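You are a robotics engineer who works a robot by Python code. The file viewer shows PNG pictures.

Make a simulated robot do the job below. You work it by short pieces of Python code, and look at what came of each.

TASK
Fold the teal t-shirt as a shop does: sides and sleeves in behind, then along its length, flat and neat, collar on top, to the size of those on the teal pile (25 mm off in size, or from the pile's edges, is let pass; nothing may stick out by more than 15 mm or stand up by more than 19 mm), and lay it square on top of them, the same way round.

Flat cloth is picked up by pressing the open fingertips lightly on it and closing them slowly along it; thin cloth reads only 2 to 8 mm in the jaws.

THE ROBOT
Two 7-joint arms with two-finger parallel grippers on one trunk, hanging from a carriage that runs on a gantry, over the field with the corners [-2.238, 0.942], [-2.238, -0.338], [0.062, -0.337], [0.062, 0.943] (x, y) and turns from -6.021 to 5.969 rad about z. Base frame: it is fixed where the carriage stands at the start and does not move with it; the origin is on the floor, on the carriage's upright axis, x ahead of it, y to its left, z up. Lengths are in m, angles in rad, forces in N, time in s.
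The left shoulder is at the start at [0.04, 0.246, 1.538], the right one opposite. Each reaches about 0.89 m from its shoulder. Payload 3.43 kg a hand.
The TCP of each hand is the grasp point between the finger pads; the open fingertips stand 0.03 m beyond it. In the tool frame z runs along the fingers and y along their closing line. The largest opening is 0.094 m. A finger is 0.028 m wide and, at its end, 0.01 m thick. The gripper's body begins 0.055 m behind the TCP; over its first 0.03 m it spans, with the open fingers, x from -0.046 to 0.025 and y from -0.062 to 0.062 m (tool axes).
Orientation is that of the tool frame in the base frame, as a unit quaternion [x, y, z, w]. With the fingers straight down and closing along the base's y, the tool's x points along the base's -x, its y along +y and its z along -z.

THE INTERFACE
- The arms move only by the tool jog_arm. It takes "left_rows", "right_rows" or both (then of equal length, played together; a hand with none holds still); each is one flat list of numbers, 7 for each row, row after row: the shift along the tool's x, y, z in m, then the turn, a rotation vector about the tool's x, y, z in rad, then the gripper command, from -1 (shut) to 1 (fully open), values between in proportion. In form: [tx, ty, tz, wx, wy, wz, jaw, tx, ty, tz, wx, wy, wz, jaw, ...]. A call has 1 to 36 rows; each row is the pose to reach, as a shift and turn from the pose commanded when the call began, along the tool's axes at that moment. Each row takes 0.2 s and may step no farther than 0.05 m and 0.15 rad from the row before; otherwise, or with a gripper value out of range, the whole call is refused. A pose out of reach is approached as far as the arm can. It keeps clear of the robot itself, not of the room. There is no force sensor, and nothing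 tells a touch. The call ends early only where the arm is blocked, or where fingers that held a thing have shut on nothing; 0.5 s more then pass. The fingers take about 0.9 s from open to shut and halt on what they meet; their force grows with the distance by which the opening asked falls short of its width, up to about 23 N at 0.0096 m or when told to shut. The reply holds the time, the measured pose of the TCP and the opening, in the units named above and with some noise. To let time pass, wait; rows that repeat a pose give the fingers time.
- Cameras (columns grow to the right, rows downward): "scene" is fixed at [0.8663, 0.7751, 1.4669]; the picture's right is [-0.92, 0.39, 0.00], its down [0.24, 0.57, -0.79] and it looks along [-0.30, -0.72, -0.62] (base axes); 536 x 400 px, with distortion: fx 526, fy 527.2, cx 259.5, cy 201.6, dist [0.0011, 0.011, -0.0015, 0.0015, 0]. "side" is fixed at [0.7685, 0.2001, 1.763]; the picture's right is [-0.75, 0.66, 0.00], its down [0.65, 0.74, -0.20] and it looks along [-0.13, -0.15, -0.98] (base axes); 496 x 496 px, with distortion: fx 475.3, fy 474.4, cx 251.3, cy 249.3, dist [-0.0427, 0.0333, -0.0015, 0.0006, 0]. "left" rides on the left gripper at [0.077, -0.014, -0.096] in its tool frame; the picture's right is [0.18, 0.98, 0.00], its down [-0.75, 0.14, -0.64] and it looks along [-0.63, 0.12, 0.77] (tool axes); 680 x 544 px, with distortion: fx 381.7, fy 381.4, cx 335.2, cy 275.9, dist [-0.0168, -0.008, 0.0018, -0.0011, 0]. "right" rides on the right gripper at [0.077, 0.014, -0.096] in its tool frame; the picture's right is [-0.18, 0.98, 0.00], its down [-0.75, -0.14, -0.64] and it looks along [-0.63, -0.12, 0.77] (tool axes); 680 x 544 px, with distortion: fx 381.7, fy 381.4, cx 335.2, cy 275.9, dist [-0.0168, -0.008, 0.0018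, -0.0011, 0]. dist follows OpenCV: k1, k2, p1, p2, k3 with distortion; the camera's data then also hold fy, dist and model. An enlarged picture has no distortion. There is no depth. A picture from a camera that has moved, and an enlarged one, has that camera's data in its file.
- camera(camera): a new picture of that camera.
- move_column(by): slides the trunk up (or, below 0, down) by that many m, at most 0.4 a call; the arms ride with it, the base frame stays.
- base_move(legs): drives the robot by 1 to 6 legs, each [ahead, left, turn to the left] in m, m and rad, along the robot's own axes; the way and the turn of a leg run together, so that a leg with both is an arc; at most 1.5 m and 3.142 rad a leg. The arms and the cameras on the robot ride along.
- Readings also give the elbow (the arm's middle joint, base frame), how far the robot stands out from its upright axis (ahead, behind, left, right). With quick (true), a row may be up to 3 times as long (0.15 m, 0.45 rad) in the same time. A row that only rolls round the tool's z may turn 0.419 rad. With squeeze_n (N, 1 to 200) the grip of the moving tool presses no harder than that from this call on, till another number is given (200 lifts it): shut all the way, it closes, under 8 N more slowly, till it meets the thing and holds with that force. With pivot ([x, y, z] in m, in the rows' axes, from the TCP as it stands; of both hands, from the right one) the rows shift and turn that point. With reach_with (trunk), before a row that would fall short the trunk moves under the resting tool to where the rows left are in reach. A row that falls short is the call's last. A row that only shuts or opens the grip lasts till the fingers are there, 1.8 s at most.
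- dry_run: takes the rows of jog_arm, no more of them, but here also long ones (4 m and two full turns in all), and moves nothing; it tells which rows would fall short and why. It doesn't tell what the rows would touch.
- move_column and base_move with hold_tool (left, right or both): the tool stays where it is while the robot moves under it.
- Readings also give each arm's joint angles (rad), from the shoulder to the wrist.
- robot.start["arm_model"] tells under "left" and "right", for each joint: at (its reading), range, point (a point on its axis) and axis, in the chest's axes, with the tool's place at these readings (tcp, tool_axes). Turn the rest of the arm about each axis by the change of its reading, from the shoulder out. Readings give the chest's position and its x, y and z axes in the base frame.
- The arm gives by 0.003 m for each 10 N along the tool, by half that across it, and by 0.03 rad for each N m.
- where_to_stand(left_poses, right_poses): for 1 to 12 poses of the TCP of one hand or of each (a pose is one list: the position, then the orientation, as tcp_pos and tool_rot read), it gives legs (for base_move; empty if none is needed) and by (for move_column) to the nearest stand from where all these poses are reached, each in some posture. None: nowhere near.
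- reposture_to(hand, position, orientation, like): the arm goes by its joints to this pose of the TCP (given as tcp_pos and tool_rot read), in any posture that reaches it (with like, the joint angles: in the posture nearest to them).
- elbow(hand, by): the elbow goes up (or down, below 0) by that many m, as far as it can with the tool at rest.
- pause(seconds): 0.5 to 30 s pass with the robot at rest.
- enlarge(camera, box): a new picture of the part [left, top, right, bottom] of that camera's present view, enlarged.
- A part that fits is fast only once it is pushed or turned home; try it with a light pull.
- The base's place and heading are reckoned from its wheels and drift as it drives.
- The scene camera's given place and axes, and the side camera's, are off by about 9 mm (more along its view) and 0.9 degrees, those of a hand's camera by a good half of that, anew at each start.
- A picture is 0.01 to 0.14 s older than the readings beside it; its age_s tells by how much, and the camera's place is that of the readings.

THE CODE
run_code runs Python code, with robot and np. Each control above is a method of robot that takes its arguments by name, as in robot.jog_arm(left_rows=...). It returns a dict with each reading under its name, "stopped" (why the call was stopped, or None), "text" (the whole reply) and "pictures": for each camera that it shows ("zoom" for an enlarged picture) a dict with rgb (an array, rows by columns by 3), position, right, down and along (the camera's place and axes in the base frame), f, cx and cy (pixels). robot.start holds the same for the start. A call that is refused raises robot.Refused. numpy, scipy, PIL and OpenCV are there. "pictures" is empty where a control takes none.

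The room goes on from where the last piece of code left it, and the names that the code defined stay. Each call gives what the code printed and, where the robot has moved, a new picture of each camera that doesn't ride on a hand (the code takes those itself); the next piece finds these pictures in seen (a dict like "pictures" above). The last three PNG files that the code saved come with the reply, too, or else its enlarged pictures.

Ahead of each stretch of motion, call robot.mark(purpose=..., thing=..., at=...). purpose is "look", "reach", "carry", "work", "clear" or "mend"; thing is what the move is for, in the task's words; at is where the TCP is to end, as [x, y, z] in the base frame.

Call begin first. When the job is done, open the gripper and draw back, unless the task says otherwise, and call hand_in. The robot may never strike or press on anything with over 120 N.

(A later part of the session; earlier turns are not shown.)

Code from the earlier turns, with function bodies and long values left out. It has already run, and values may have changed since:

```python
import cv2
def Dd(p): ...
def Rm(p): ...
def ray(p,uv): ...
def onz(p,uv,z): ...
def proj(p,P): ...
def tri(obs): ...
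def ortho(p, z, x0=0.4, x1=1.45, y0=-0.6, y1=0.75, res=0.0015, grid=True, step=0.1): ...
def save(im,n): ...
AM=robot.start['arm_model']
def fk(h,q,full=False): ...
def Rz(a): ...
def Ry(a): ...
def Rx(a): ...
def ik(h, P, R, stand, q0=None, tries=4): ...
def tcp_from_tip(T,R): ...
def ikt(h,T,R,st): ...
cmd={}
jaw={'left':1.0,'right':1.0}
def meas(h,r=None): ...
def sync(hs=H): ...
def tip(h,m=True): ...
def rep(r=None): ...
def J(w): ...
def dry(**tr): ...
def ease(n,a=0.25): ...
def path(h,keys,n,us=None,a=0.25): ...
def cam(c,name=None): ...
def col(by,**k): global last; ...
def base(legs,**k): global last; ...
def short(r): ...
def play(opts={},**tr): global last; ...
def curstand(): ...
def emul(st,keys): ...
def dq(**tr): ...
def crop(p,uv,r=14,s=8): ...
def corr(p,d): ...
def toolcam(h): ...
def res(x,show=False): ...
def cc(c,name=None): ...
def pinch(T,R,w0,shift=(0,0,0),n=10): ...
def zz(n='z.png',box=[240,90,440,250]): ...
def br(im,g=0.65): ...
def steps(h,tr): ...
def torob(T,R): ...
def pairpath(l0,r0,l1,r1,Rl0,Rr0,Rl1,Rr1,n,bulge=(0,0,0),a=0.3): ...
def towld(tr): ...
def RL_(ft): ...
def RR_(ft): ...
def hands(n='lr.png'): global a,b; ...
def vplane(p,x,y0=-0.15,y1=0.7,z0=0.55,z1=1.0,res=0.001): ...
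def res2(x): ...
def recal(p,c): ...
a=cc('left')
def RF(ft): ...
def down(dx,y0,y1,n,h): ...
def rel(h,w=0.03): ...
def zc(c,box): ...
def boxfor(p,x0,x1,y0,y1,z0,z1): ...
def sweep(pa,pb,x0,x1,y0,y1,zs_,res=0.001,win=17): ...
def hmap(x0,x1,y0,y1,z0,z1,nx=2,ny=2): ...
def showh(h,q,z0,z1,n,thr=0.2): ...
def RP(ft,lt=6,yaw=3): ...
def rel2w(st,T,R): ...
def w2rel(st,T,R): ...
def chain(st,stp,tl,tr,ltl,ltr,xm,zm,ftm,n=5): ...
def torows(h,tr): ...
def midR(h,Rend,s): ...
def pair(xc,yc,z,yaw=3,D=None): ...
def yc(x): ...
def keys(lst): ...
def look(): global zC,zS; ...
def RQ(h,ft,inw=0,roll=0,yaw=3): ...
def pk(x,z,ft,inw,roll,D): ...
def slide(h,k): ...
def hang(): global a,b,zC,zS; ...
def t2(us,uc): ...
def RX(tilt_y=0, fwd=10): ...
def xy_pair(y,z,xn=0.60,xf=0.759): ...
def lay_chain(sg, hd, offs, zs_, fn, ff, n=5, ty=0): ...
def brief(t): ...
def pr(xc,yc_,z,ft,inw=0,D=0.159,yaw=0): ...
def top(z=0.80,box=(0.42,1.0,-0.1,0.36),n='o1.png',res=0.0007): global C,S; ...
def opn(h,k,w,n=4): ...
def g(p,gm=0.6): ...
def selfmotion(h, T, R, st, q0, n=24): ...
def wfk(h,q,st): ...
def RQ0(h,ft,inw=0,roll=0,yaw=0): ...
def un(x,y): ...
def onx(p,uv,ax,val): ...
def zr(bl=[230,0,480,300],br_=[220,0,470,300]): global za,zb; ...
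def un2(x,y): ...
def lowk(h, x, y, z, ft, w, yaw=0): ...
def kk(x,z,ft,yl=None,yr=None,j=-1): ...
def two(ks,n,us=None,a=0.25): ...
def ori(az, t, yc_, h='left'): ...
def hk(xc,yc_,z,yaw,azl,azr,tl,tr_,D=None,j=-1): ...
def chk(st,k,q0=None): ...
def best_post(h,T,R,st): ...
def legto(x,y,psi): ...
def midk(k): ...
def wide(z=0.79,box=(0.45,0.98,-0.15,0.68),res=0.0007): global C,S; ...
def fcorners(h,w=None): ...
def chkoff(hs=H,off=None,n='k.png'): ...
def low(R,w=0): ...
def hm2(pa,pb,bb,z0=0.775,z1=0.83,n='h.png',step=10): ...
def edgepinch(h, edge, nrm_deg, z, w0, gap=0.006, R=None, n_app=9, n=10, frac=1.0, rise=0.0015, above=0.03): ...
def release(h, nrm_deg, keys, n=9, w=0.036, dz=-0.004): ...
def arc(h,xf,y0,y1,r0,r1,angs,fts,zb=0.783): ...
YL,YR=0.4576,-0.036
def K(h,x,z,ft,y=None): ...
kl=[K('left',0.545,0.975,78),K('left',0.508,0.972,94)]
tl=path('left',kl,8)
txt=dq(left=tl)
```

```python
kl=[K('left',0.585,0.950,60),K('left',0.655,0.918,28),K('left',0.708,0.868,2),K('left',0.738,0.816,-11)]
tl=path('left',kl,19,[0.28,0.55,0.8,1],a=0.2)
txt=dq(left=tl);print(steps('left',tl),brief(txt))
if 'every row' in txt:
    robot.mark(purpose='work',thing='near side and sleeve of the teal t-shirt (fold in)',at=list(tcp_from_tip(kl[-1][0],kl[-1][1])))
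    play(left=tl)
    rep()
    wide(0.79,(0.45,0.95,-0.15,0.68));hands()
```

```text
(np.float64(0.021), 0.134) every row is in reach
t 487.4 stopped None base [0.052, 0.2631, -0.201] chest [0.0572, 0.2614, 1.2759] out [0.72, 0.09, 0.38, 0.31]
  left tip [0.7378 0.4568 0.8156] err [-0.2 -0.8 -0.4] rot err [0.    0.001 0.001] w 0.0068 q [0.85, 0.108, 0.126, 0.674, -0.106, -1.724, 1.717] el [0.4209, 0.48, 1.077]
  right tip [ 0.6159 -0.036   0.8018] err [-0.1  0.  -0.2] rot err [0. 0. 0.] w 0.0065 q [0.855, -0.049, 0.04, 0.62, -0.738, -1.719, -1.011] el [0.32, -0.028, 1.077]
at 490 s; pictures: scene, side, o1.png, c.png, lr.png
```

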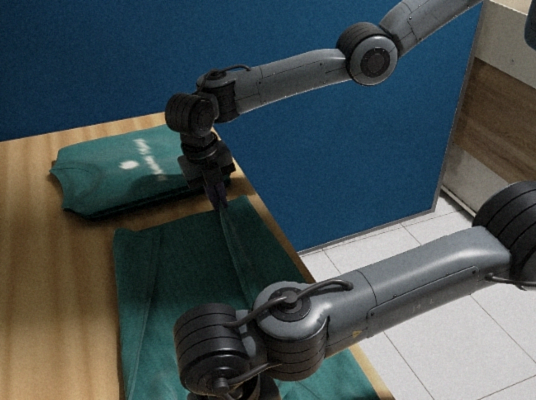

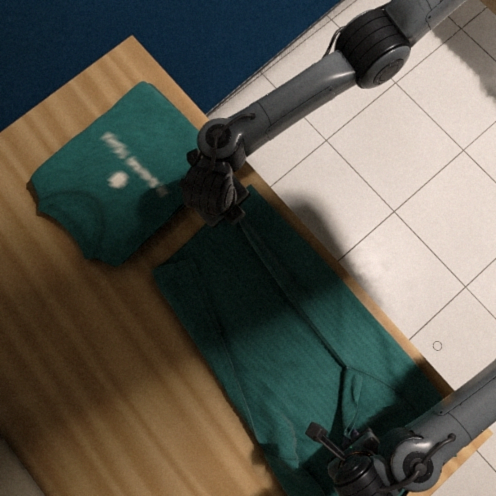

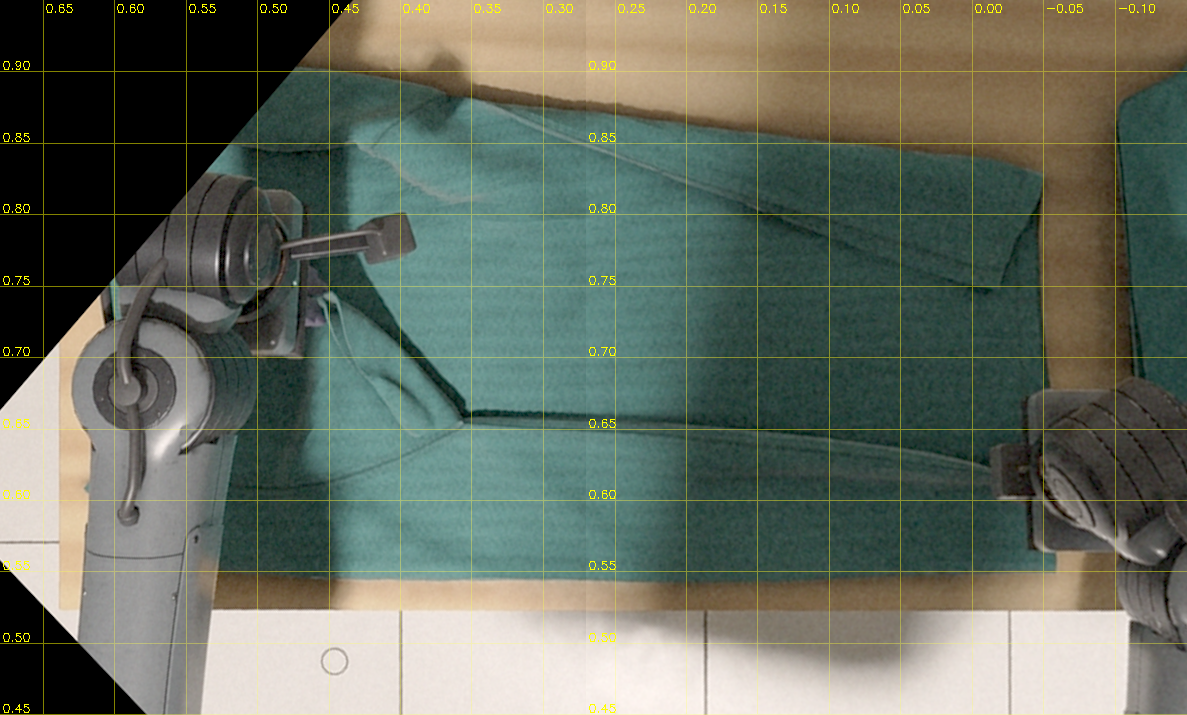

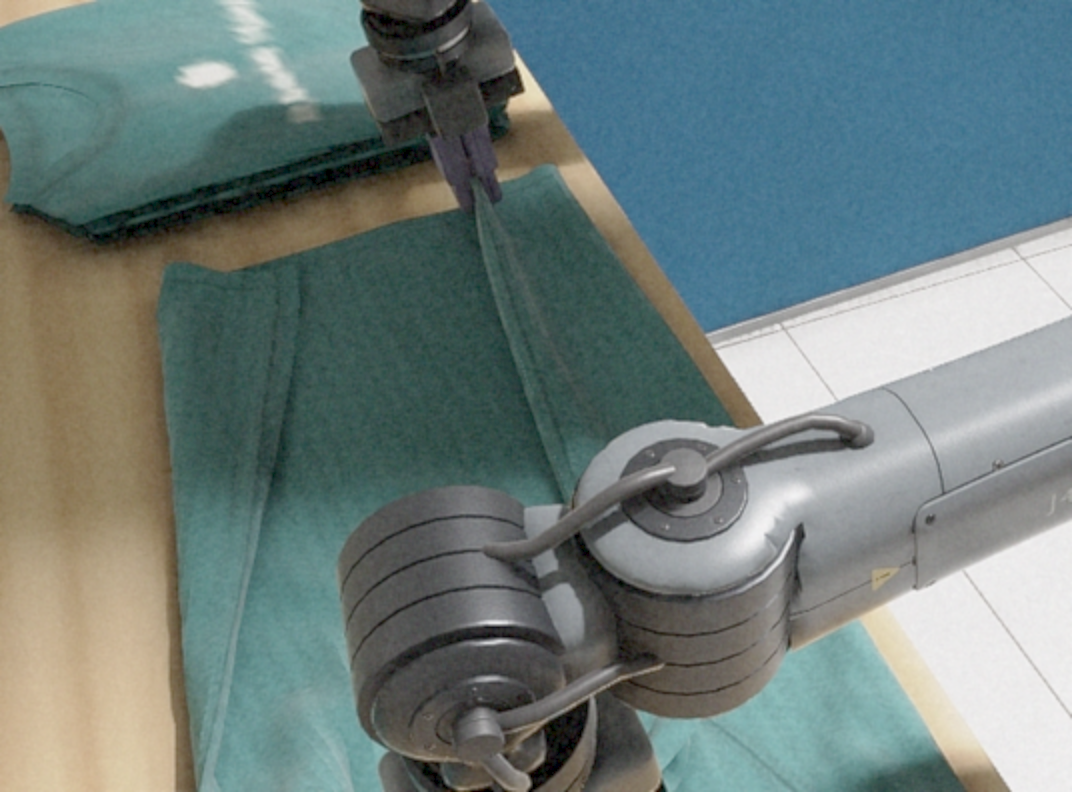

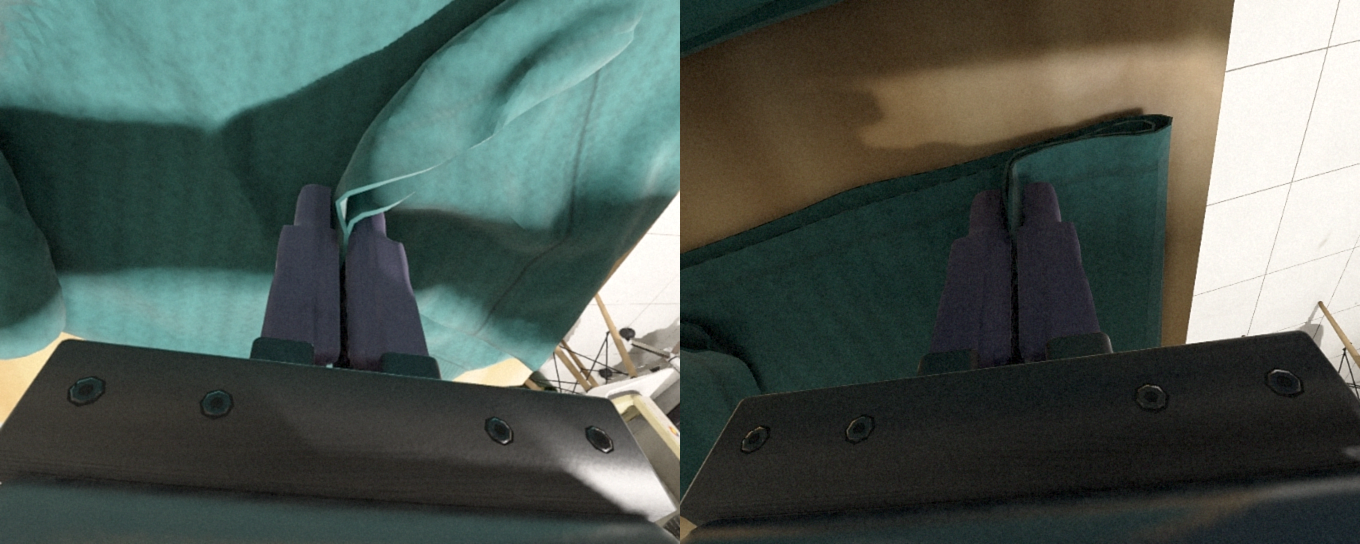

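```python
def chain(h,segs):
    # segs: list of (keys,n,us,a) played one after the other, or lists of ready rows
    c0,j0=cmd[h],jaw[h];rows=[]
    for s in segs:
        r=s if isinstance(s,list) else path(h,*s)
        rows+=r;cmd[h]=(tcp_from_tip(r[-1][0],r[-1][1]),r[-1][1]);jaw[h]=r[-1][2]
    cmd[h],jaw[h]=c0,j0
    return rows
def KW(h,x,y,z,ft,w,yaw=0): return (np.array([x,y,z]),RQ0(h,ft,0,0,yaw),J(w) if w>0.0045 else -1)
def pad(a_,b_):
    n=max(len(a_),len(b_));return a_+[a_[-1]]*(n-len(a_)),b_+[b_[-1]]*(n-len(b_))
L='left';Rr='right'
tl=chain(L,[([KW(L,0.744,YL,0.802,-10,0)],3),[KW(L,0.749,YL,0.801,-9,0.018),KW(L,0.758,YL,0.802,-7,0.036),KW(L,0.759,YL,0.802,-6,0.036)],
   ([KW(L,0.775,0.432,0.800,-2,0.036),KW(L,0.765,0.392,0.800,0,0.036),KW(L,0.758,0.358,0.803,3,0.036),KW(L,0.785,0.36,0.85,16,0.04),KW(L,0.83,0.45,0.885,34,0.04)],20,[0.17,0.34,0.5,0.72,1],0.15)])
trr=chain(Rr,[([KW(Rr,0.617,YR,0.798,-12,0)],3),[KW(Rr,0.622,YR,0.798,-12,0.018),KW(Rr,0.631,YR,0.800,-12,0.036),KW(Rr,0.632,YR,0.800,-11,0.036)],
   ([KW(Rr,0.660,YR,0.803,-4,0.036),KW(Rr,0.70,-0.03,0.835,10,0.036),KW(Rr,0.745,-0.015,0.85,22,0.036)],20,[0.3,0.65,1],0.15)])
txt=dq(left=tl,right=trr);print(len(tl),steps(L,tl),steps(Rr,trr),brief(txt))
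if 'every row' in txt:
    robot.mark(purpose='clear',thing='near side of the teal t-shirt',at=list(tcp_from_tip(tl[-1][0],tl[-1][1])))
    play(left=tl,right=trr);rep()
    wide(0.79,(0.45,0.95,-0.15,0.68));hands()
```

```text
26 (np.float64(0.0253), 0.064) (np.float64(0.0092), 0.04) every row is in reach
t 495.5 stopped None base [0.052, 0.2631, -0.201] chest [0.0571, 0.2614, 1.2767] out [0.76, 0.09, 0.38, 0.31]
  left tip [0.8298 0.4499 0.8846] err [-0.1 -0.2 -0.4] rot err [0.001 0.004 0.002] w 0.0389 q [0.553, 0.14, 0.024, 1.265, -0.084, -1.239, 1.799] el [0.354, 0.501, 1.008]
  right tip [ 0.7449 -0.0148  0.8493] err [ 0.   0.3 -0.6] rot err [-0.003  0.006 -0.002] w 0.0356 q [0.829, 0.019, -0.26, 0.829, -0.569, -1.196, -0.991] el [0.312, -0.04, 1.07]
at 495 s; pictures: scene, side, o1.png, c.png, lr.png
```

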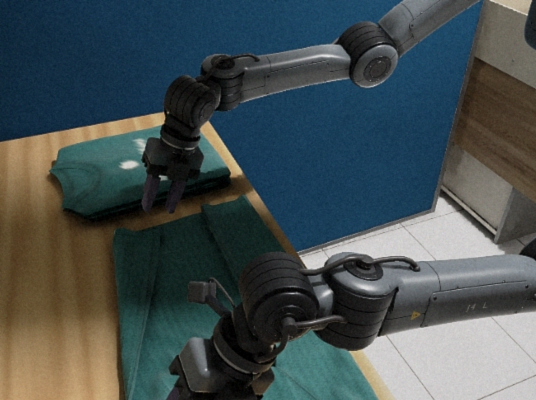

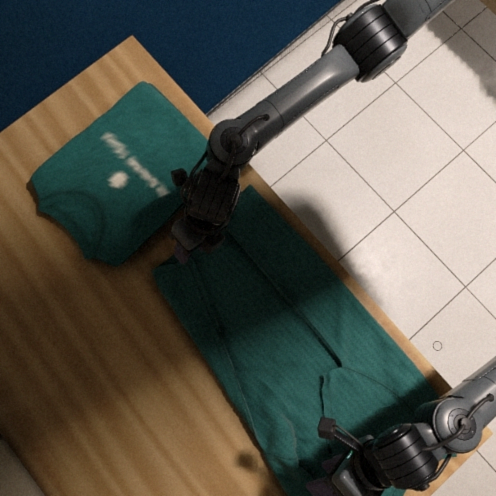

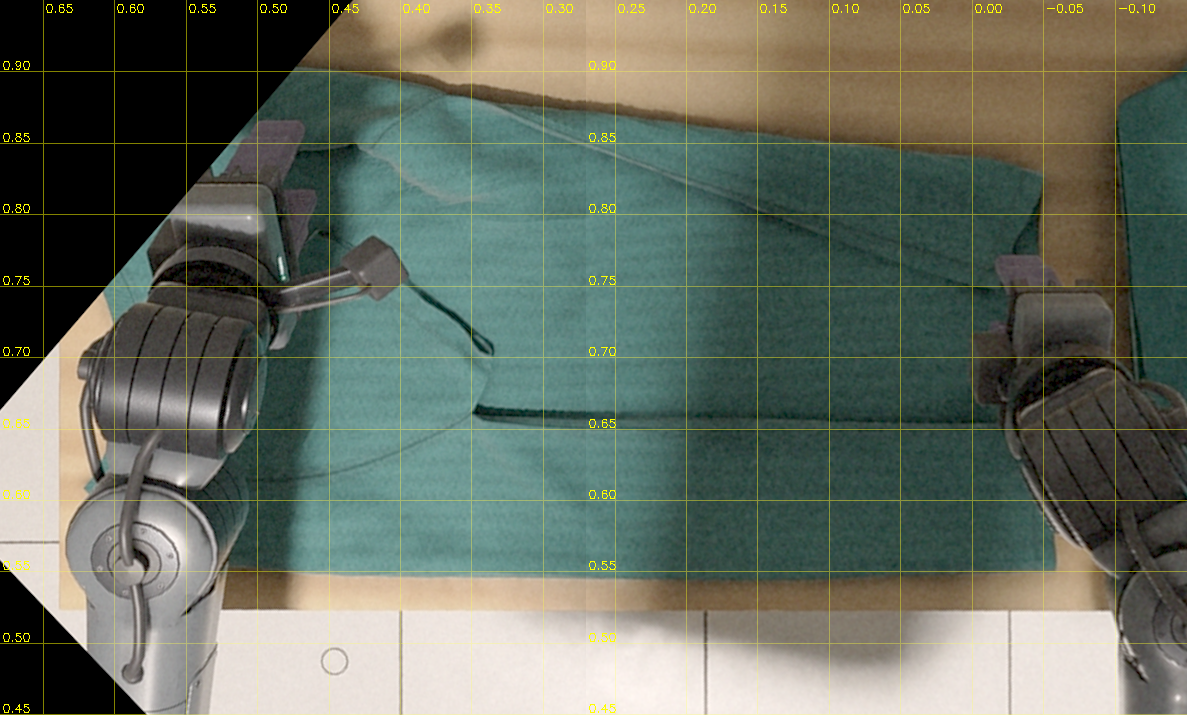

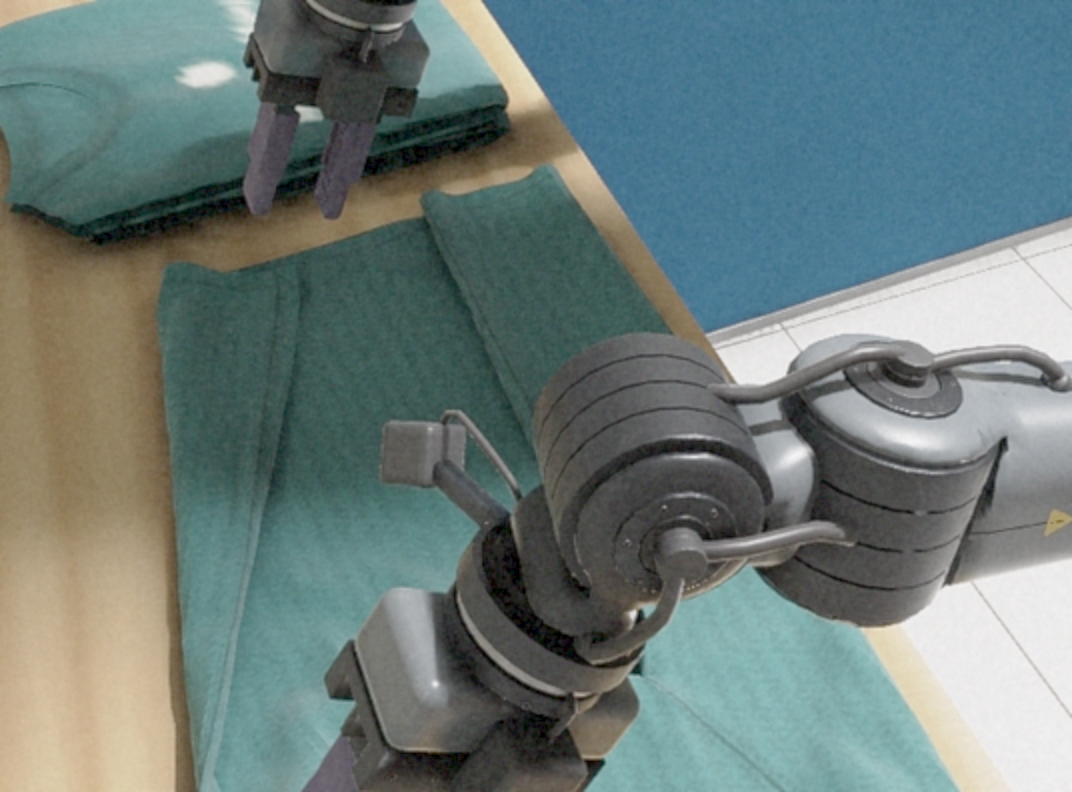

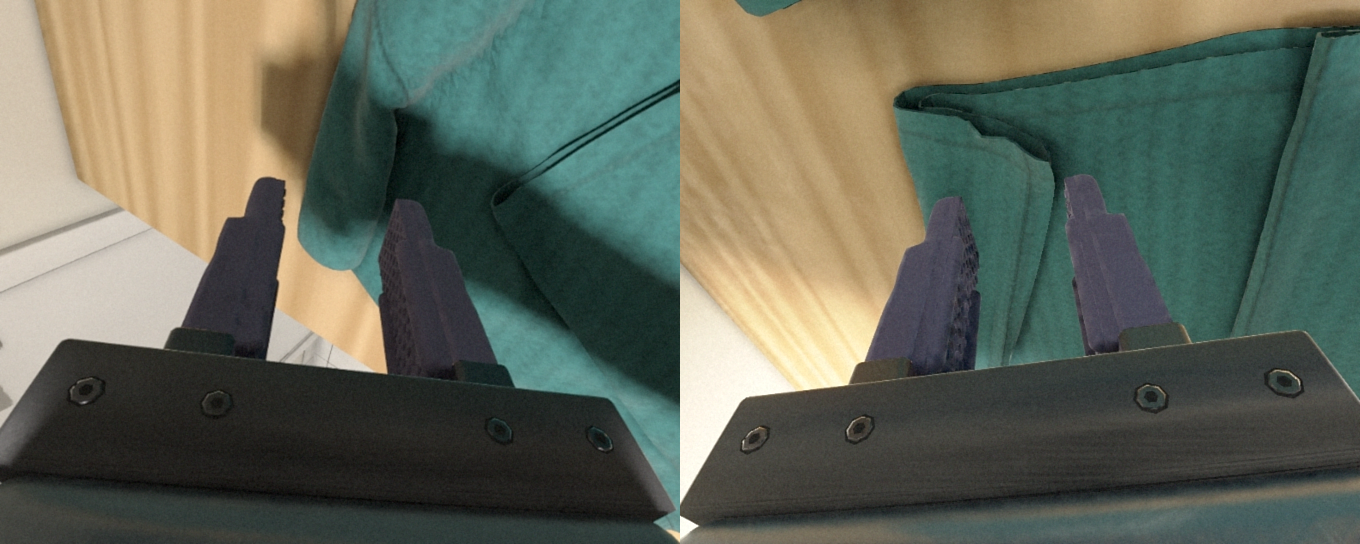

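```python
pL=zc('left',[220,0,520,320]);save(cv2.resize(np.rot90(g(pL,0.5),-1),None,fx=1.3,fy=1.3),'z.png')
save(br(ortho(a,0.80,0.76,0.97,0.33,0.62,0.0003,step=0.02),0.55),'o1.png')
S=cc('side');pS=zc('side',boxfor(S,0.80,0.93,0.30,0.50,0.79,0.82));save(g(pS,0.5),'c.png')
h,q=hm2(pS,a,(0.80,0.93,0.33,0.50),0.775,0.83)
```

```text
y:  495  485  475  465  455  445  435  425  415  405  395  385  375  365  355  345  335
0.927  nan  nan  nan  nan  nan   -4   -1    0   -2   -3   26  nan  nan  nan  nan  nan  nan
0.921  nan  nan  nan  nan  nan   -4    1    1    0   -1  nan  nan  nan  nan  nan  nan  nan
0.915  nan  nan  nan   38   40    4    7    2    1    0  nan  nan  nan  nan  nan  nan  nan
0.909  nan  nan  nan   35   15   14   14   13    1    1  nan  nan  nan  nan  nan  nan  nan
0.903  nan  nan  nan   34   16   15   15   14   14  nan  nan  nan  nan  nan  nan  nan  nan
0.897   15   15  nan  nan   -4   16   15   15   14    8  nan  nan  nan  nan  nan  nan  nan
0.891   14   16   16  nan  nan   18   16   15   15   10  nan  nan  nan  nan  nan  nan  nan
0.885   13   16   17   26   25   23   22   19   20  nan  nan  nan  nan  nan  nan  nan  nan
0.879   12   15  nan   27   26   25   26   26   27   30  nan  nan  nan  nan  nan  nan  nan
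0.873   12   14   27   28   27   27   29   29   33   33  nan  nan  nan  nan  nan  nan  nan
0.867  nan  nan   27   29   29   31   32   33   36   36   37  nan  nan  nan  nan  nan  nan
0.861  nan  nan   27   29   32   34   35   36   38   39   39  nan  nan  nan  nan  nan  nan
0.855  nan  nan  nan  nan   35   36   -4   37   39   40   41  nan  nan  nan  nan  nan  nan
0.849    2  nan  nan   25   26   27   -4   31   39   41   41  nan  nan  nan  nan  nan  nan
0.843    3    4  nan   24   26   27   27   30   37   40   41  nan  nan  nan  nan  nan  nan
0.837    3   -4   -1   24   25    0    3   10   20   21   23  nan  nan  nan  nan  nan  nan
0.831   47   -4   -1    8    8    4    6   10   14   18   20   17  nan  nan  nan  nan  nan
0.825   -4   -4   -1    7    9    6    9   11   11   14   16   16  nan  nan  nan  nan  nan
0.819   -4   -4    0    7   -4    5   12   11   10   12   14   16  nan  nan  nan  nan  nan
0.813  nan   -2    2    7   -4    2   12   12   10   12   13   14  nan  nan  nan  nan  nan
0.807   38   32   33  nan   -4   -1   10   10   10   12   12   12  nan  nan  nan  nan  nan
0.801   38   32   33  nan   -4   -2    9    9    8   12   12   11  nan  nan  nan  nan  nan
at 495 s; pictures: z.png, o1.png, c.png
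```

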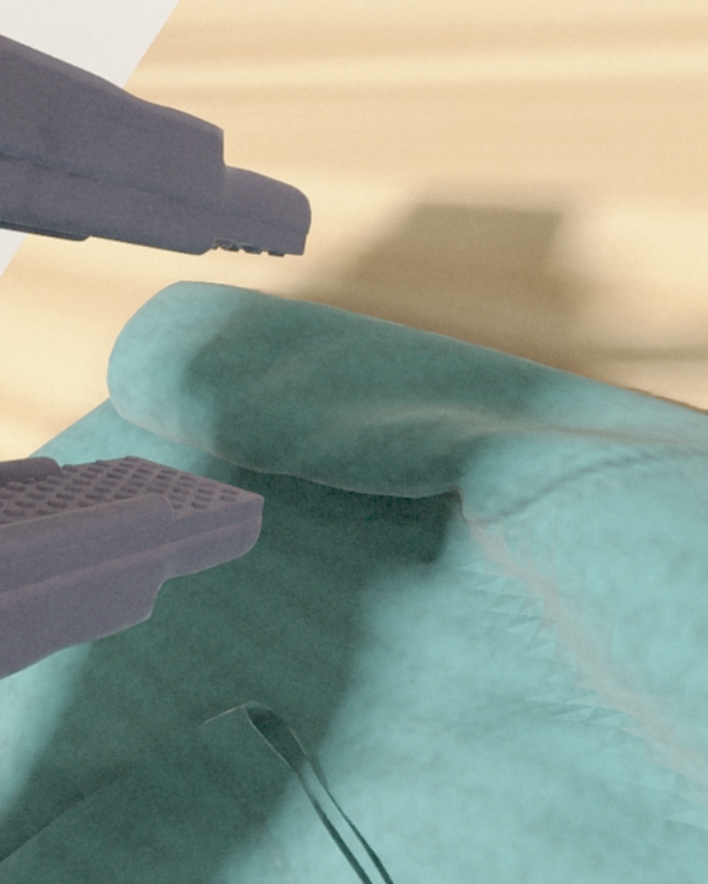

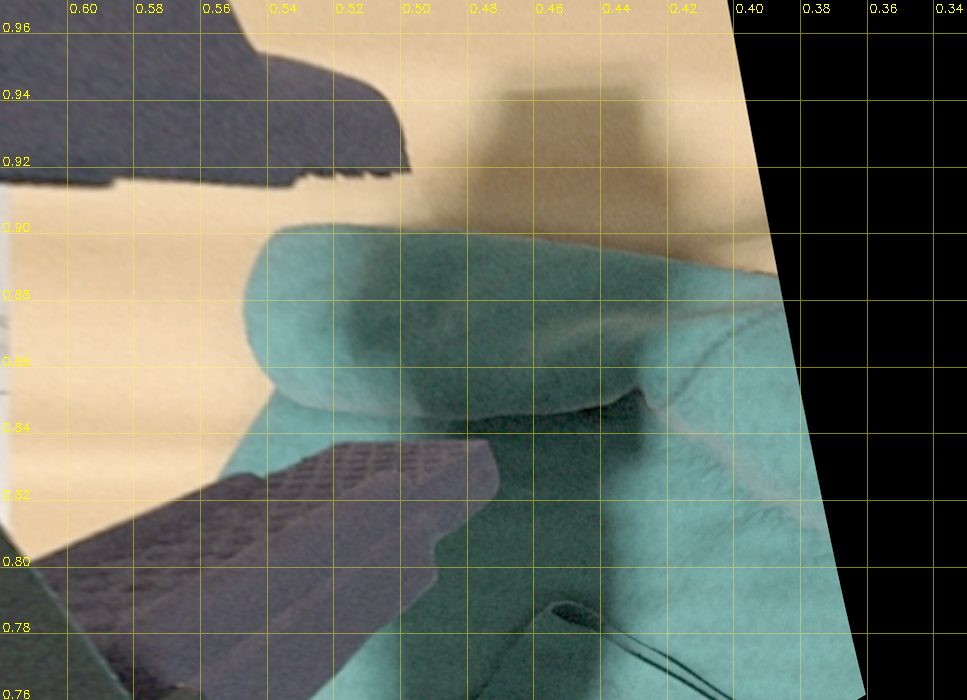

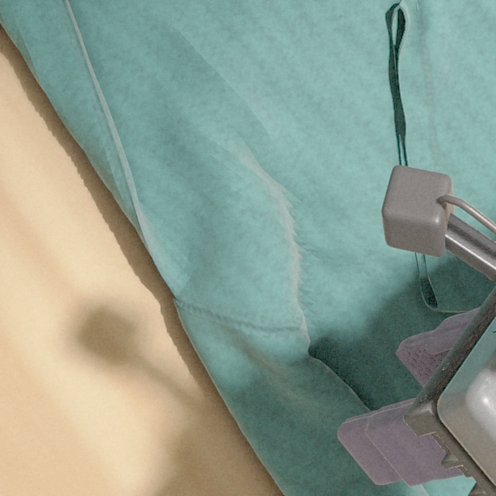

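```python
for st in ((0.057,0.28,-0.6,1.276),(0.057,0.30,-0.8,1.276),(0.057,0.32,-1.0,1.276),(0.057,0.30,-0.8,1.22)):
    print(st)
    for h,T,ft in (('left',(0.90,0.50,0.787),0),('left',(0.90,0.50,0.787),10),('left',(0.90,0.50,0.787),20),('left',(0.92,0.48,0.95),45),('left',(0.84,0.46,0.99),35),('right',(0.62,-0.02,0.87),35),('right',(0.745,-0.015,0.85),50)):
        print('  ',h,T,ft,best_post(h,T,RQ0(h,ft),st)[1:])
print(AM['left']['range'])
```

```text
(0.057, 0.28, -0.6, 1.276)
   left (0.9, 0.5, 0.787) 0 (0.15, np.float64(0.0121), [0.54, 0.48, 1.15])
   left (0.9, 0.5, 0.787) 10 (0.53, np.float64(0.0), [0.51, 0.48, 1.08])
   left (0.9, 0.5, 0.787) 20 (0.69, np.float64(0.0), [0.48, 0.43, 1.05])
   left (0.92, 0.48, 0.95) 45 (0.6, np.float64(0.0), [0.42, 0.43, 1.0])
   left (0.84, 0.46, 0.99) 35 (0.42, np.float64(0.0), [0.4, 0.46, 0.98])
   right (0.62, -0.02, 0.87) 35 (0.56, np.float64(0.0), [0.17, -0.13, 1.1])
   right (0.745, -0.015, 0.85) 50 (0.21, np.float64(0.0001), [0.25, -0.03, 1.13])
(0.057, 0.3, -0.8, 1.276)
   left (0.9, 0.5, 0.787) 0 (0.44, np.float64(0.0), [0.55, 0.47, 1.1])
   left (0.9, 0.5, 0.787) 10 (0.6, np.float64(0.0), [0.53, 0.52, 1.08])
   left (0.9, 0.5, 0.787) 20 (0.6, np.float64(0.0), [0.51, 0.38, 1.06])
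   left (0.92, 0.48, 0.95) 45 (0.6, np.float64(0.0), [0.44, 0.39, 0.99])
   left (0.84, 0.46, 0.99) 35 (0.38, np.float64(0.0), [0.41, 0.44, 0.97])
   right (0.62, -0.02, 0.87) 35 (0.31, np.float64(0.0), [0.17, -0.08, 1.15])
   right (0.745, -0.015, 0.85) 50 (-0.16, np.float64(0.0303), [0.22, 0.05, 1.14])
(0.057, 0.32, -1.0, 1.276)
   left (0.9, 0.5, 0.787) 0 (0.57, np.float64(0.0), [0.56, 0.43, 1.08])
   left (0.9, 0.5, 0.787) 10 (0.6, np.float64(0.0), [0.52, 0.42, 1.03])
   left (0.9, 0.5, 0.787) 20 (0.73, np.float64(0.0), [0.49, 0.39, 1.0])
   left (0.92, 0.48, 0.95) 45 (0.6, np.float64(0.0), [0.49, 0.28, 1.04])
   left (0.84, 0.46, 0.99) 35 (0.35, np.float64(0.0), [0.42, 0.41, 0.96])
   right (0.62, -0.02, 0.87) 35 (-0.07, np.float64(0.0004), [0.16, 0.03, 1.13])
   right (0.745, -0.015, 0.85) 50 (-0.3, np.float64(0.0705), [0.18, 0.08, 1.14])
(0.057, 0.3, -0.8, 1.22)
   left (0.9, 0.5, 0.787) 0 (0.5, np.float64(0.0), [0.56, 0.44, 1.06])
   left (0.9, 0.5, 0.787) 10 (0.57, np.float64(0.0), [0.53, 0.43, 1.01])
   left (0.9, 0.5, 0.787) 20 (0.61, np.float64(0.0), [0.48, 0.43, 0.96])
   left (0.92, 0.48, 0.95) 45 (0.64, np.float64(0.0), [0.47, 0.38, 0.96])
   left (0.84, 0.46, 0.99) 35 (0.24, np.float64(0.0), [0.44, 0.44, 0.93])
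   right (0.62, -0.02, 0.87) 35 (0.33, np.float64(0.0), [0.17, -0.1, 1.13])
   right (0.745, -0.015, 0.85) 50 (-0.19, np.float64(0.0114), [0.22, 0.04, 1.11])
[[-1.15192, 2.96706], [-0.40143, 2.56563], [-2.56563, 2.56563], [0.03491, 2.51327], [-1.46608, 1.46608], [-2.00713, 2.00713], [-3.00197, 3.00197]]
at 495 s; pictures: none, as the robot has not moved
```

```python
trr=path(Rr,[KW(Rr,0.645,-0.02,0.868,30,0.036)],7)
print(brief(dq(right=trr)))
robot.mark(purpose='reach',thing='far sleeve of the teal t-shirt',at=[0.89,0.49,0.87])
if play(right=trr):
    base([legto(0.052,0.29,-0.72)],hold_tool='both')
    tl=path(L,[KW(L,0.897,0.49,0.852,7,0.04)],8)
    txt=dq(left=tl);print(brief(txt))
    if 'every row' in txt: play(left=tl)
rep();hands()
```

```text
every row is in reach
base None
every row is in reach
t 504.2 stopped None base [0.0583, 0.288, -0.713] chest [0.0569, 0.2878, 1.2765] out [0.67, 0.09, 0.75, 0.32]
  left tip [0.897  0.4898 0.8518] err [-0.1 -0.2 -0.2] rot err [ 0.001 -0.004  0.001] w 0.0389 q [0.606, 0.525, 0.639, 0.913, -0.138, -1.566, 1.623] el [0.508, 0.468, 1.058]
  right tip [ 0.6456 -0.0181  0.8677] err [-0.2 -0.2  0.1] rot err [0. 0. 0.] w 0.0356 q [0.81, -0.262, -0.576, 0.836, -0.571, -1.038, -1.056] el [0.184, -0.011, 1.073]
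at 504 s; pictures: scene, side, lr.png
```

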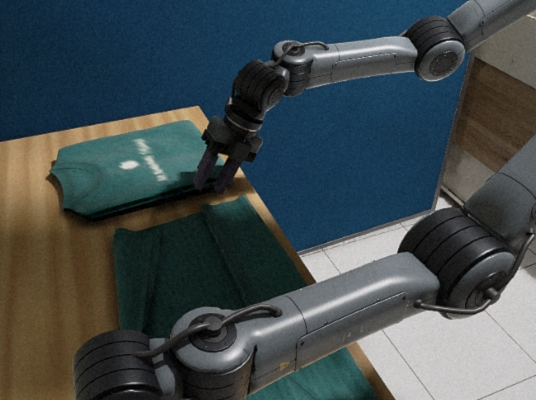

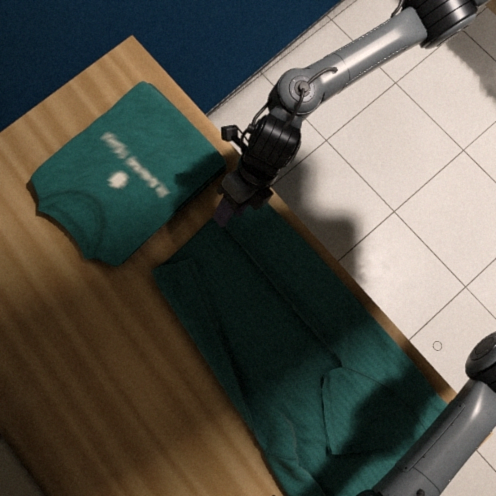

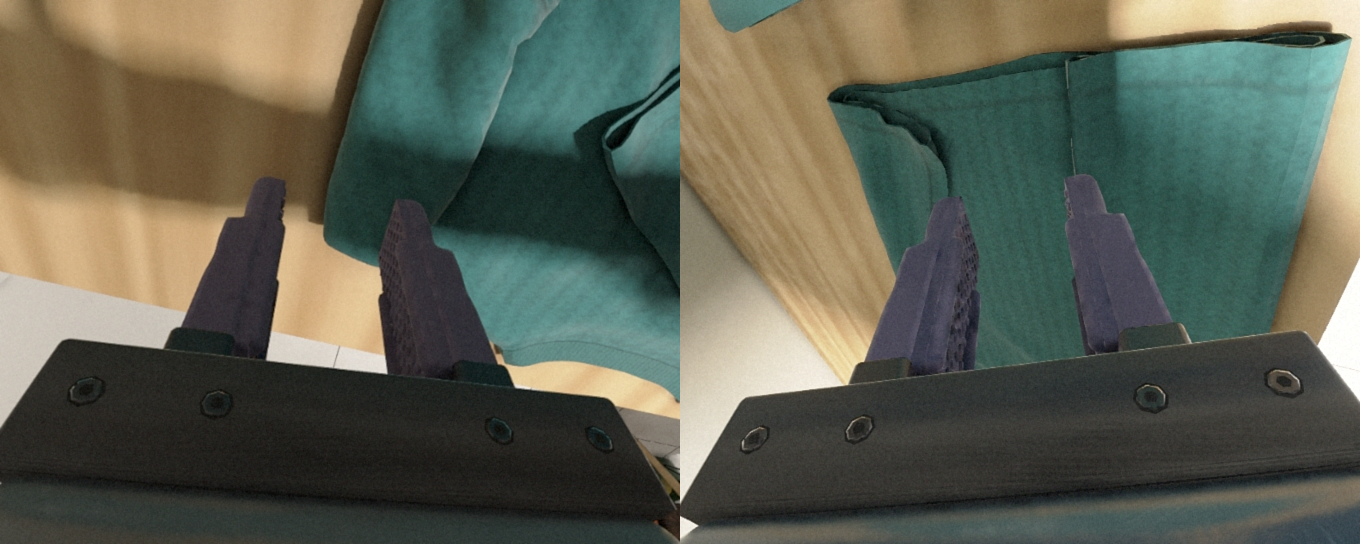

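```python
pL2=zc('left',[290,0,590,300]);save(cv2.resize(np.rot90(g(pL2,0.5),-1),None,fx=1.3,fy=1.3),'z.png')
h,q=hm2(pL,pL2,(0.82,0.92,0.42,0.56),0.775,0.83)
print(tri([(pL,proj(pL,np.array([[0.902,0.535,0.80]]))[0]),(a,(326,235))]))
print([onz(a,uv,z).round(3) for uv in ((326,235),(335,170),(350,100),(380,265)) for z in (0.785,0.795)])
```

```text
y:  555  545  535  525  515  505  495  485  475  465  455  445  435  425
0.917   -1    3    3    2    1    4    6   -3   -4    7    7    7    7  nan
0.911   38   38    3    2    3    5   -4   -3   -4   -4    8    8    8  nan
0.905   39   39   21   21    6    6   -4   -4   31   32   40   41   41  nan
0.899   39   23   22   22  nan  nan   -4   -4   30   40   40   41   42   42
0.893  nan   27   28   -4   -4  nan   27   28   29   41   41   42   43   42
0.887  nan   28   31   32   -4  nan   30   28   29  nan   43   45   48   47
0.881  nan   30   33   35  nan   14   31   30   42    5    3    2   50   50
0.875  nan   31   34   35  nan   14   31   32   43    5    3   19   50   50
0.869  nan   32   35   36    3   11   11   33    8    8   20   20   41   50
0.863  nan  nan  nan    2    2    6   10   33   13   16   21   21   42   50
0.857  nan  nan  nan  nan   -4    5  nan   10   13   16   19   22  nan   50
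0.851  nan  nan  nan  nan  nan   50   50   11   12   28   48   50   31   34
0.845  nan  nan  nan  nan    8   50   50   24   25   28   28   30   31   32
0.839  nan    4    2   39    7    8  nan   24   25   27   28   29   30   30
0.833  nan    4    2   40   38    8  nan   24   25   27   27   29   29   28
0.827   16    2    2  nan  nan  nan  nan  nan    6    5   27   28   28   27
0.821   16    2    2  nan  nan  nan  nan  nan    6    6   26   28   28   10
Traceback (most recent call last):
  File "code170", line 4, in <module>
    print(tri([(pL,proj(pL,np.array([[0.902,0.535,0.80]]))[0]),(a,(326,235))]))
          ~~~^^^^^^^^^^^^^^^^^^^^^^^^^^^^^^^^^^^^^^^^^^^^^^^^^^^^^^^^^^^^^^^^^
  File "code2", line 27, in tri
    d=ray(p,[uv])[0];M=np.eye(3)-np.outer(d,d);A+=M;b+=M@np.array(p['position']);L.append((M,np.array(p['position'])))
      ~~~^^^^^^^^
  File "code2", line 9, in ray
    n=cv2.undistortPoints(np.array(uv,float).reshape(-1,1,2),K(p),Dd(p)).reshape(-1,2)
                                                             ~^^^
TypeError: K() missing 3 required positional arguments: 'x', 'z', and 'ft'
at 504 s; pictures: z.png
```

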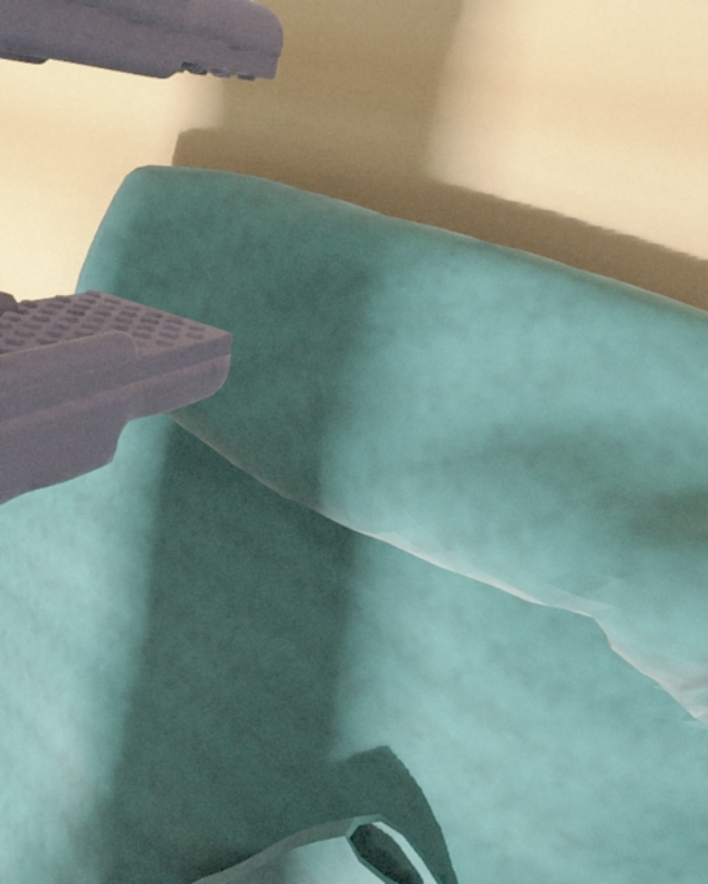

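```python
KH=K
def K(p): return np.array([[p['f'],0,p['cx']],[0,p.get('fy',p['f']),p['cy']],[0,0,1.]])
for z in (0.79,0.80,0.81):
    print(z,onz(a,[(326,235),(335,170),(350,100),(380,265),(437,220),(490,125)],z).round(3).tolist())
print(tri([(pL,(680-1-283/1.3*1,0)),(a,(326,235))]) if 0 else '')
save(br(ortho(a,0.80,0.76,0.97,0.38,0.62,0.0003,step=0.02),0.55),'o1.png')
```

```text
0.79 [[0.902, 0.538, 0.79], [0.904, 0.498, 0.79], [0.903, 0.463, 0.79], [0.866, 0.551, 0.79], [0.844, 0.513, 0.79], [0.838, 0.459, 0.79]]
0.8 [[0.901, 0.531, 0.8], [0.903, 0.493, 0.8], [0.903, 0.46, 0.8], [0.868, 0.543, 0.8], [0.847, 0.507, 0.8], [0.841, 0.457, 0.8]]
0.81 [[0.901, 0.525, 0.81], [0.903, 0.489, 0.81], [0.902, 0.458, 0.81], [0.869, 0.536, 0.81], [0.85, 0.502, 0.81], [0.844, 0.455, 0.81]]
at 504 s; pictures: o1.png
```

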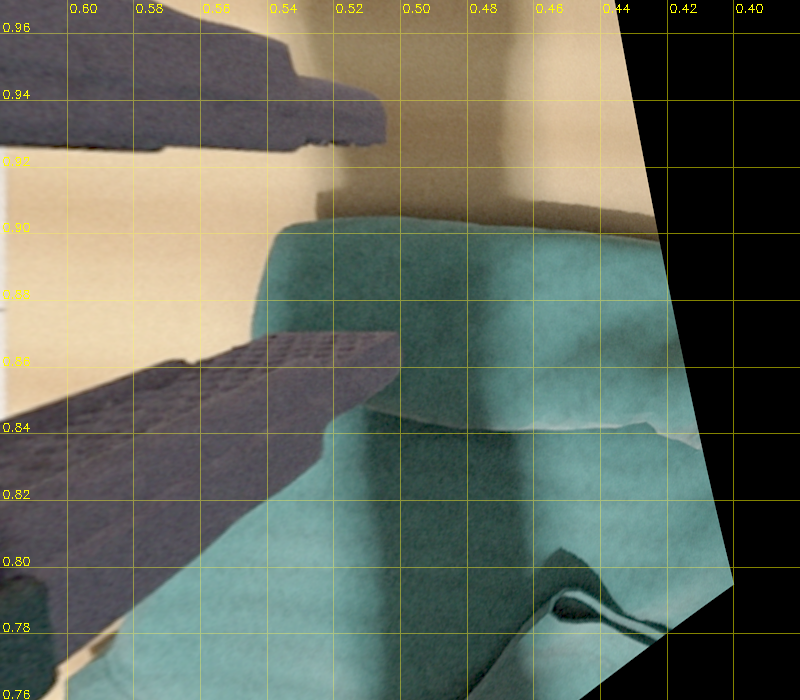

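```python
for ft in (1,3,5):
    R=RQ0(L,ft)
    tl=edgepinch(L,(0.903,0.506),0,0.7882,0.036,gap=0.020,R=R,n_app=8,n=9,frac=1.0,rise=0.0,above=0.035)
    txt=dq(left=tl);print(ft,steps(L,tl),brief(txt))
    if 'every row' in txt: break
if 'every row' in txt:
    tl+=[tl[-1]]*2
    robot.mark(purpose='reach',thing='far sleeve of the teal t-shirt',at=list(tcp_from_tip(tl[-1][0],R)))
    play(left=tl);rep();hands()
```

```text
1 (np.float64(0.0114), 0.034) left hand : row 7, 8, 9 (row 7: the arm is stretched; short by 0.009 m and 0.0 rad; a
3 (np.float64(0.0113), 0.023) every row is in reach
t 508.4 stopped None base [0.0583, 0.288, -0.713] chest [0.0576, 0.2879, 1.2765] out [0.67, 0.09, 0.76, 0.32]
  left tip [0.8902 0.5063 0.79  ] err [1.1 0.4 1.7] rot err [-0.004 -0.006 -0.002] w 0.0018 q [0.656, 0.586, 0.613, 0.62, -0.117, -1.414, 1.58] el [0.522, 0.478, 1.077]
  right tip [ 0.6466 -0.0178  0.8681] err [0.8 0.  0.5] rot err [ 0.002  0.001 -0.001] w 0.0356 q [0.81, -0.264, -0.576, 0.834, -0.571, -1.038, -1.056] el [0.184, -0.011, 1.073]
at 508 s; pictures: scene, side, lr.png
```

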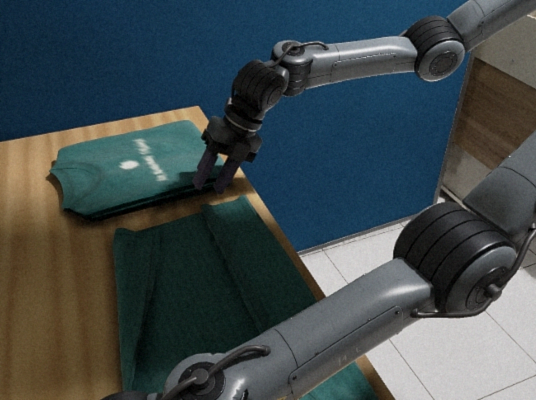

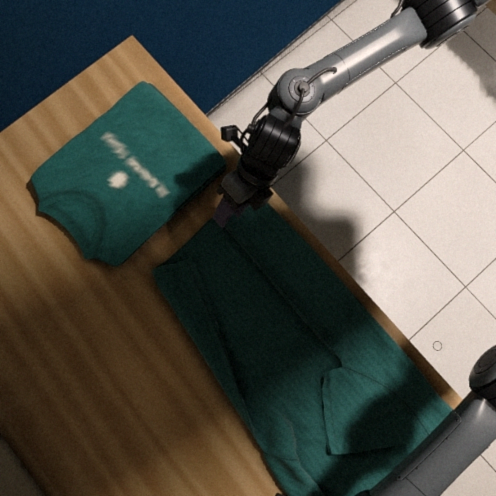

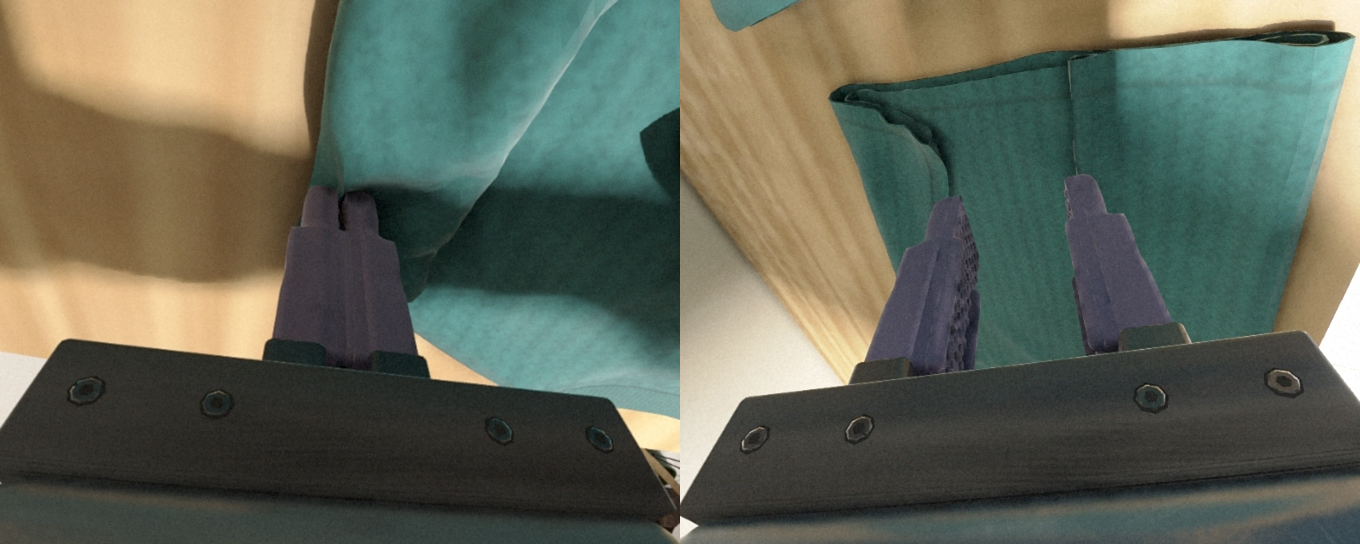

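```python
pz1=zc('left',[280,130,420,260]);save(g(pz1,0.5),'z.png')
```

```text
at 508 s; pictures: z.png
```

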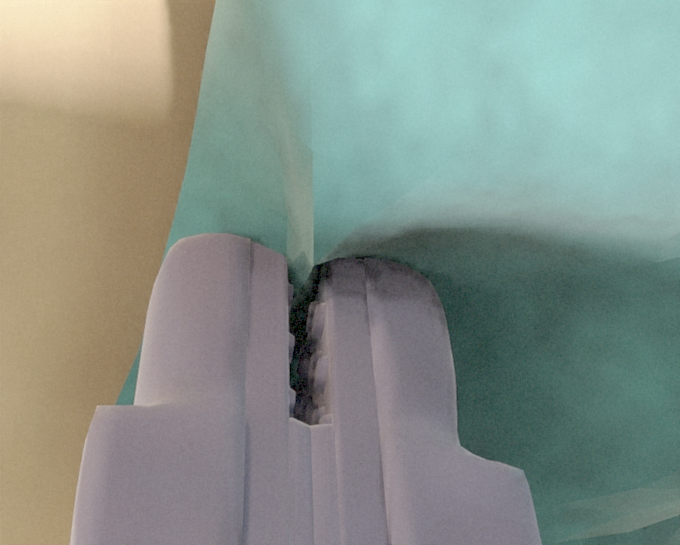

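```python
tl=path(L,[KW(L,0.897,0.506,0.82,9,0),KW(L,0.918,0.50,0.862,20,0)],10)
txt=dq(left=tl);print(steps(L,tl),brief(txt))
if 'every row' in txt:
    robot.mark(purpose='work',thing='far sleeve of the teal t-shirt (draw it out)',at=list(tcp_from_tip(tl[-1][0],tl[-1][1])))
    play(left=tl);rep();hands()
    S=cc('side');pS=zc('side',[220,376,340,496]);save(g(pS,0.5),'z.png')
```

```text
(np.float64(0.0098), 0.041) every row is in reach
t 510.8 stopped None base [0.0583, 0.288, -0.713] chest [0.0571, 0.2877, 1.2768] out [0.67, 0.09, 0.76, 0.32]
  left tip [0.918  0.4998 0.8616] err [-0.   0.  -0.4] rot err [-0.006 -0.001  0.   ] w 0.0018 q [0.503, 0.476, 0.719, 1.079, -0.202, -1.407, 1.653] el [0.484, 0.473, 1.032]
  right tip [ 0.6458 -0.0182  0.8679] err [ 0.  -0.3  0.3] rot err [0. 0. 0.] w 0.0356 q [0.81, -0.264, -0.578, 0.834, -0.571, -1.038, -1.056] el [0.184, -0.011, 1.073]
at 511 s; pictures: scene, side, lr.png, z.png
```

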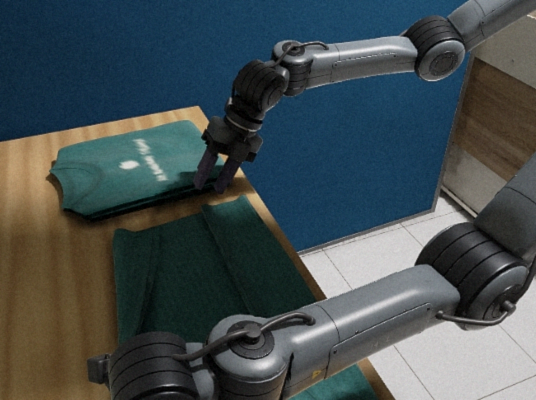

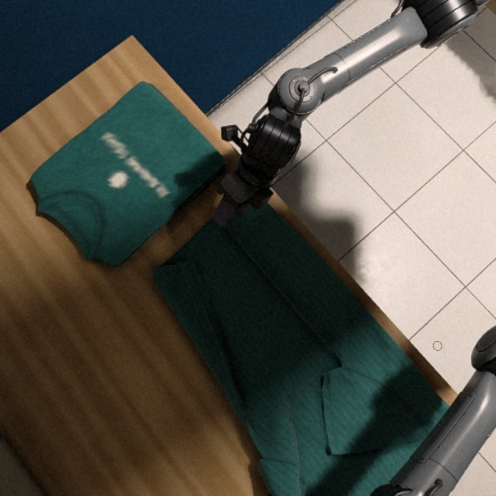

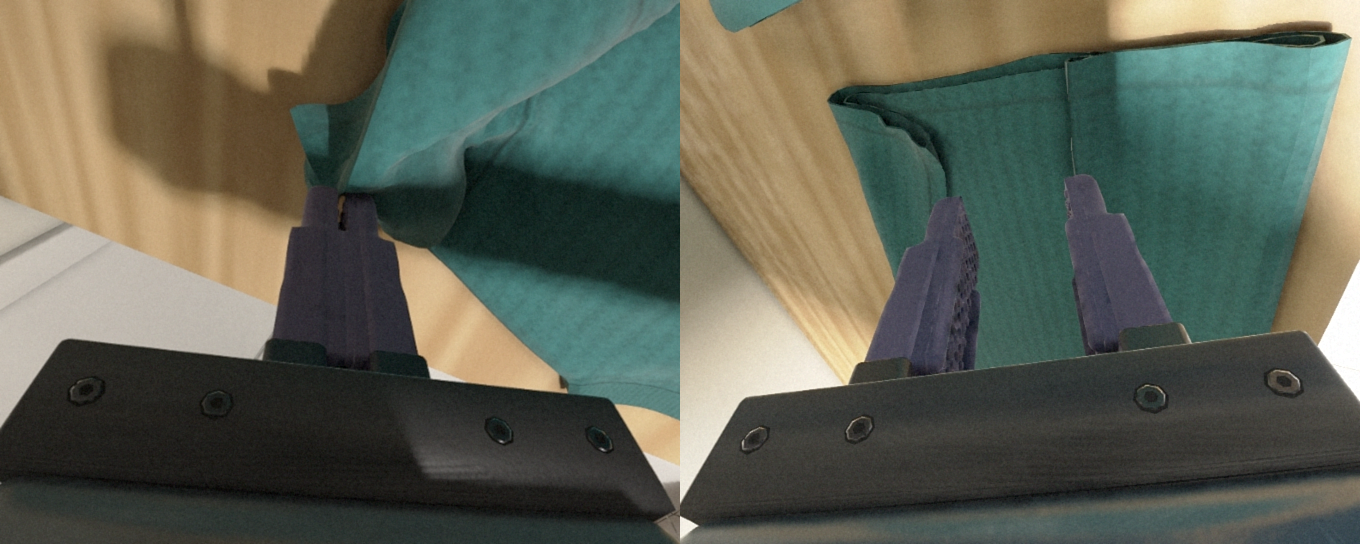

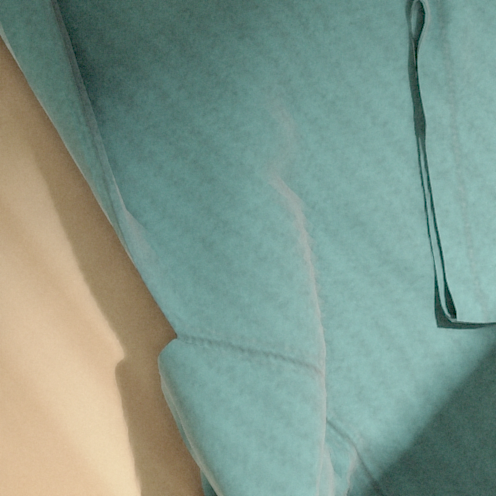

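```python
pz1=zc('left',[240,0,500,260]);save(cv2.resize(np.rot90(g(pz1,0.5),-1),None,fx=1.3,fy=1.3),'z.png')
for z in (0.78,0.79,0.80,0.81,0.82):
    print(z,onz(a,[(291,107),(345,100),(385,60),(307,175)],z).round(3).tolist())
print('shadow tip',onz(a,[(268,71),(100,40),(112,160)],0.779).round(3))
aL1=a
```

```text
0.78 [[0.976, 0.491, 0.78], [0.946, 0.479, 0.78], [0.93, 0.456, 0.78], [0.961, 0.526, 0.78]]
0.79 [[0.971, 0.487, 0.79], [0.943, 0.476, 0.79], [0.928, 0.455, 0.79], [0.957, 0.521, 0.79]]
0.8 [[0.967, 0.484, 0.8], [0.941, 0.474, 0.8], [0.926, 0.453, 0.8], [0.954, 0.517, 0.8]]
0.81 [[0.963, 0.481, 0.81], [0.938, 0.471, 0.81], [0.924, 0.452, 0.81], [0.95, 0.512, 0.81]]
0.82 [[0.959, 0.478, 0.82], [0.935, 0.469, 0.82], [0.922, 0.45, 0.82], [0.947, 0.507, 0.82]]
shadow tip [[0.992 0.476 0.779]
 [1.104 0.485 0.779]
 [1.112 0.564 0.779]]
at 511 s; pictures: z.png
```

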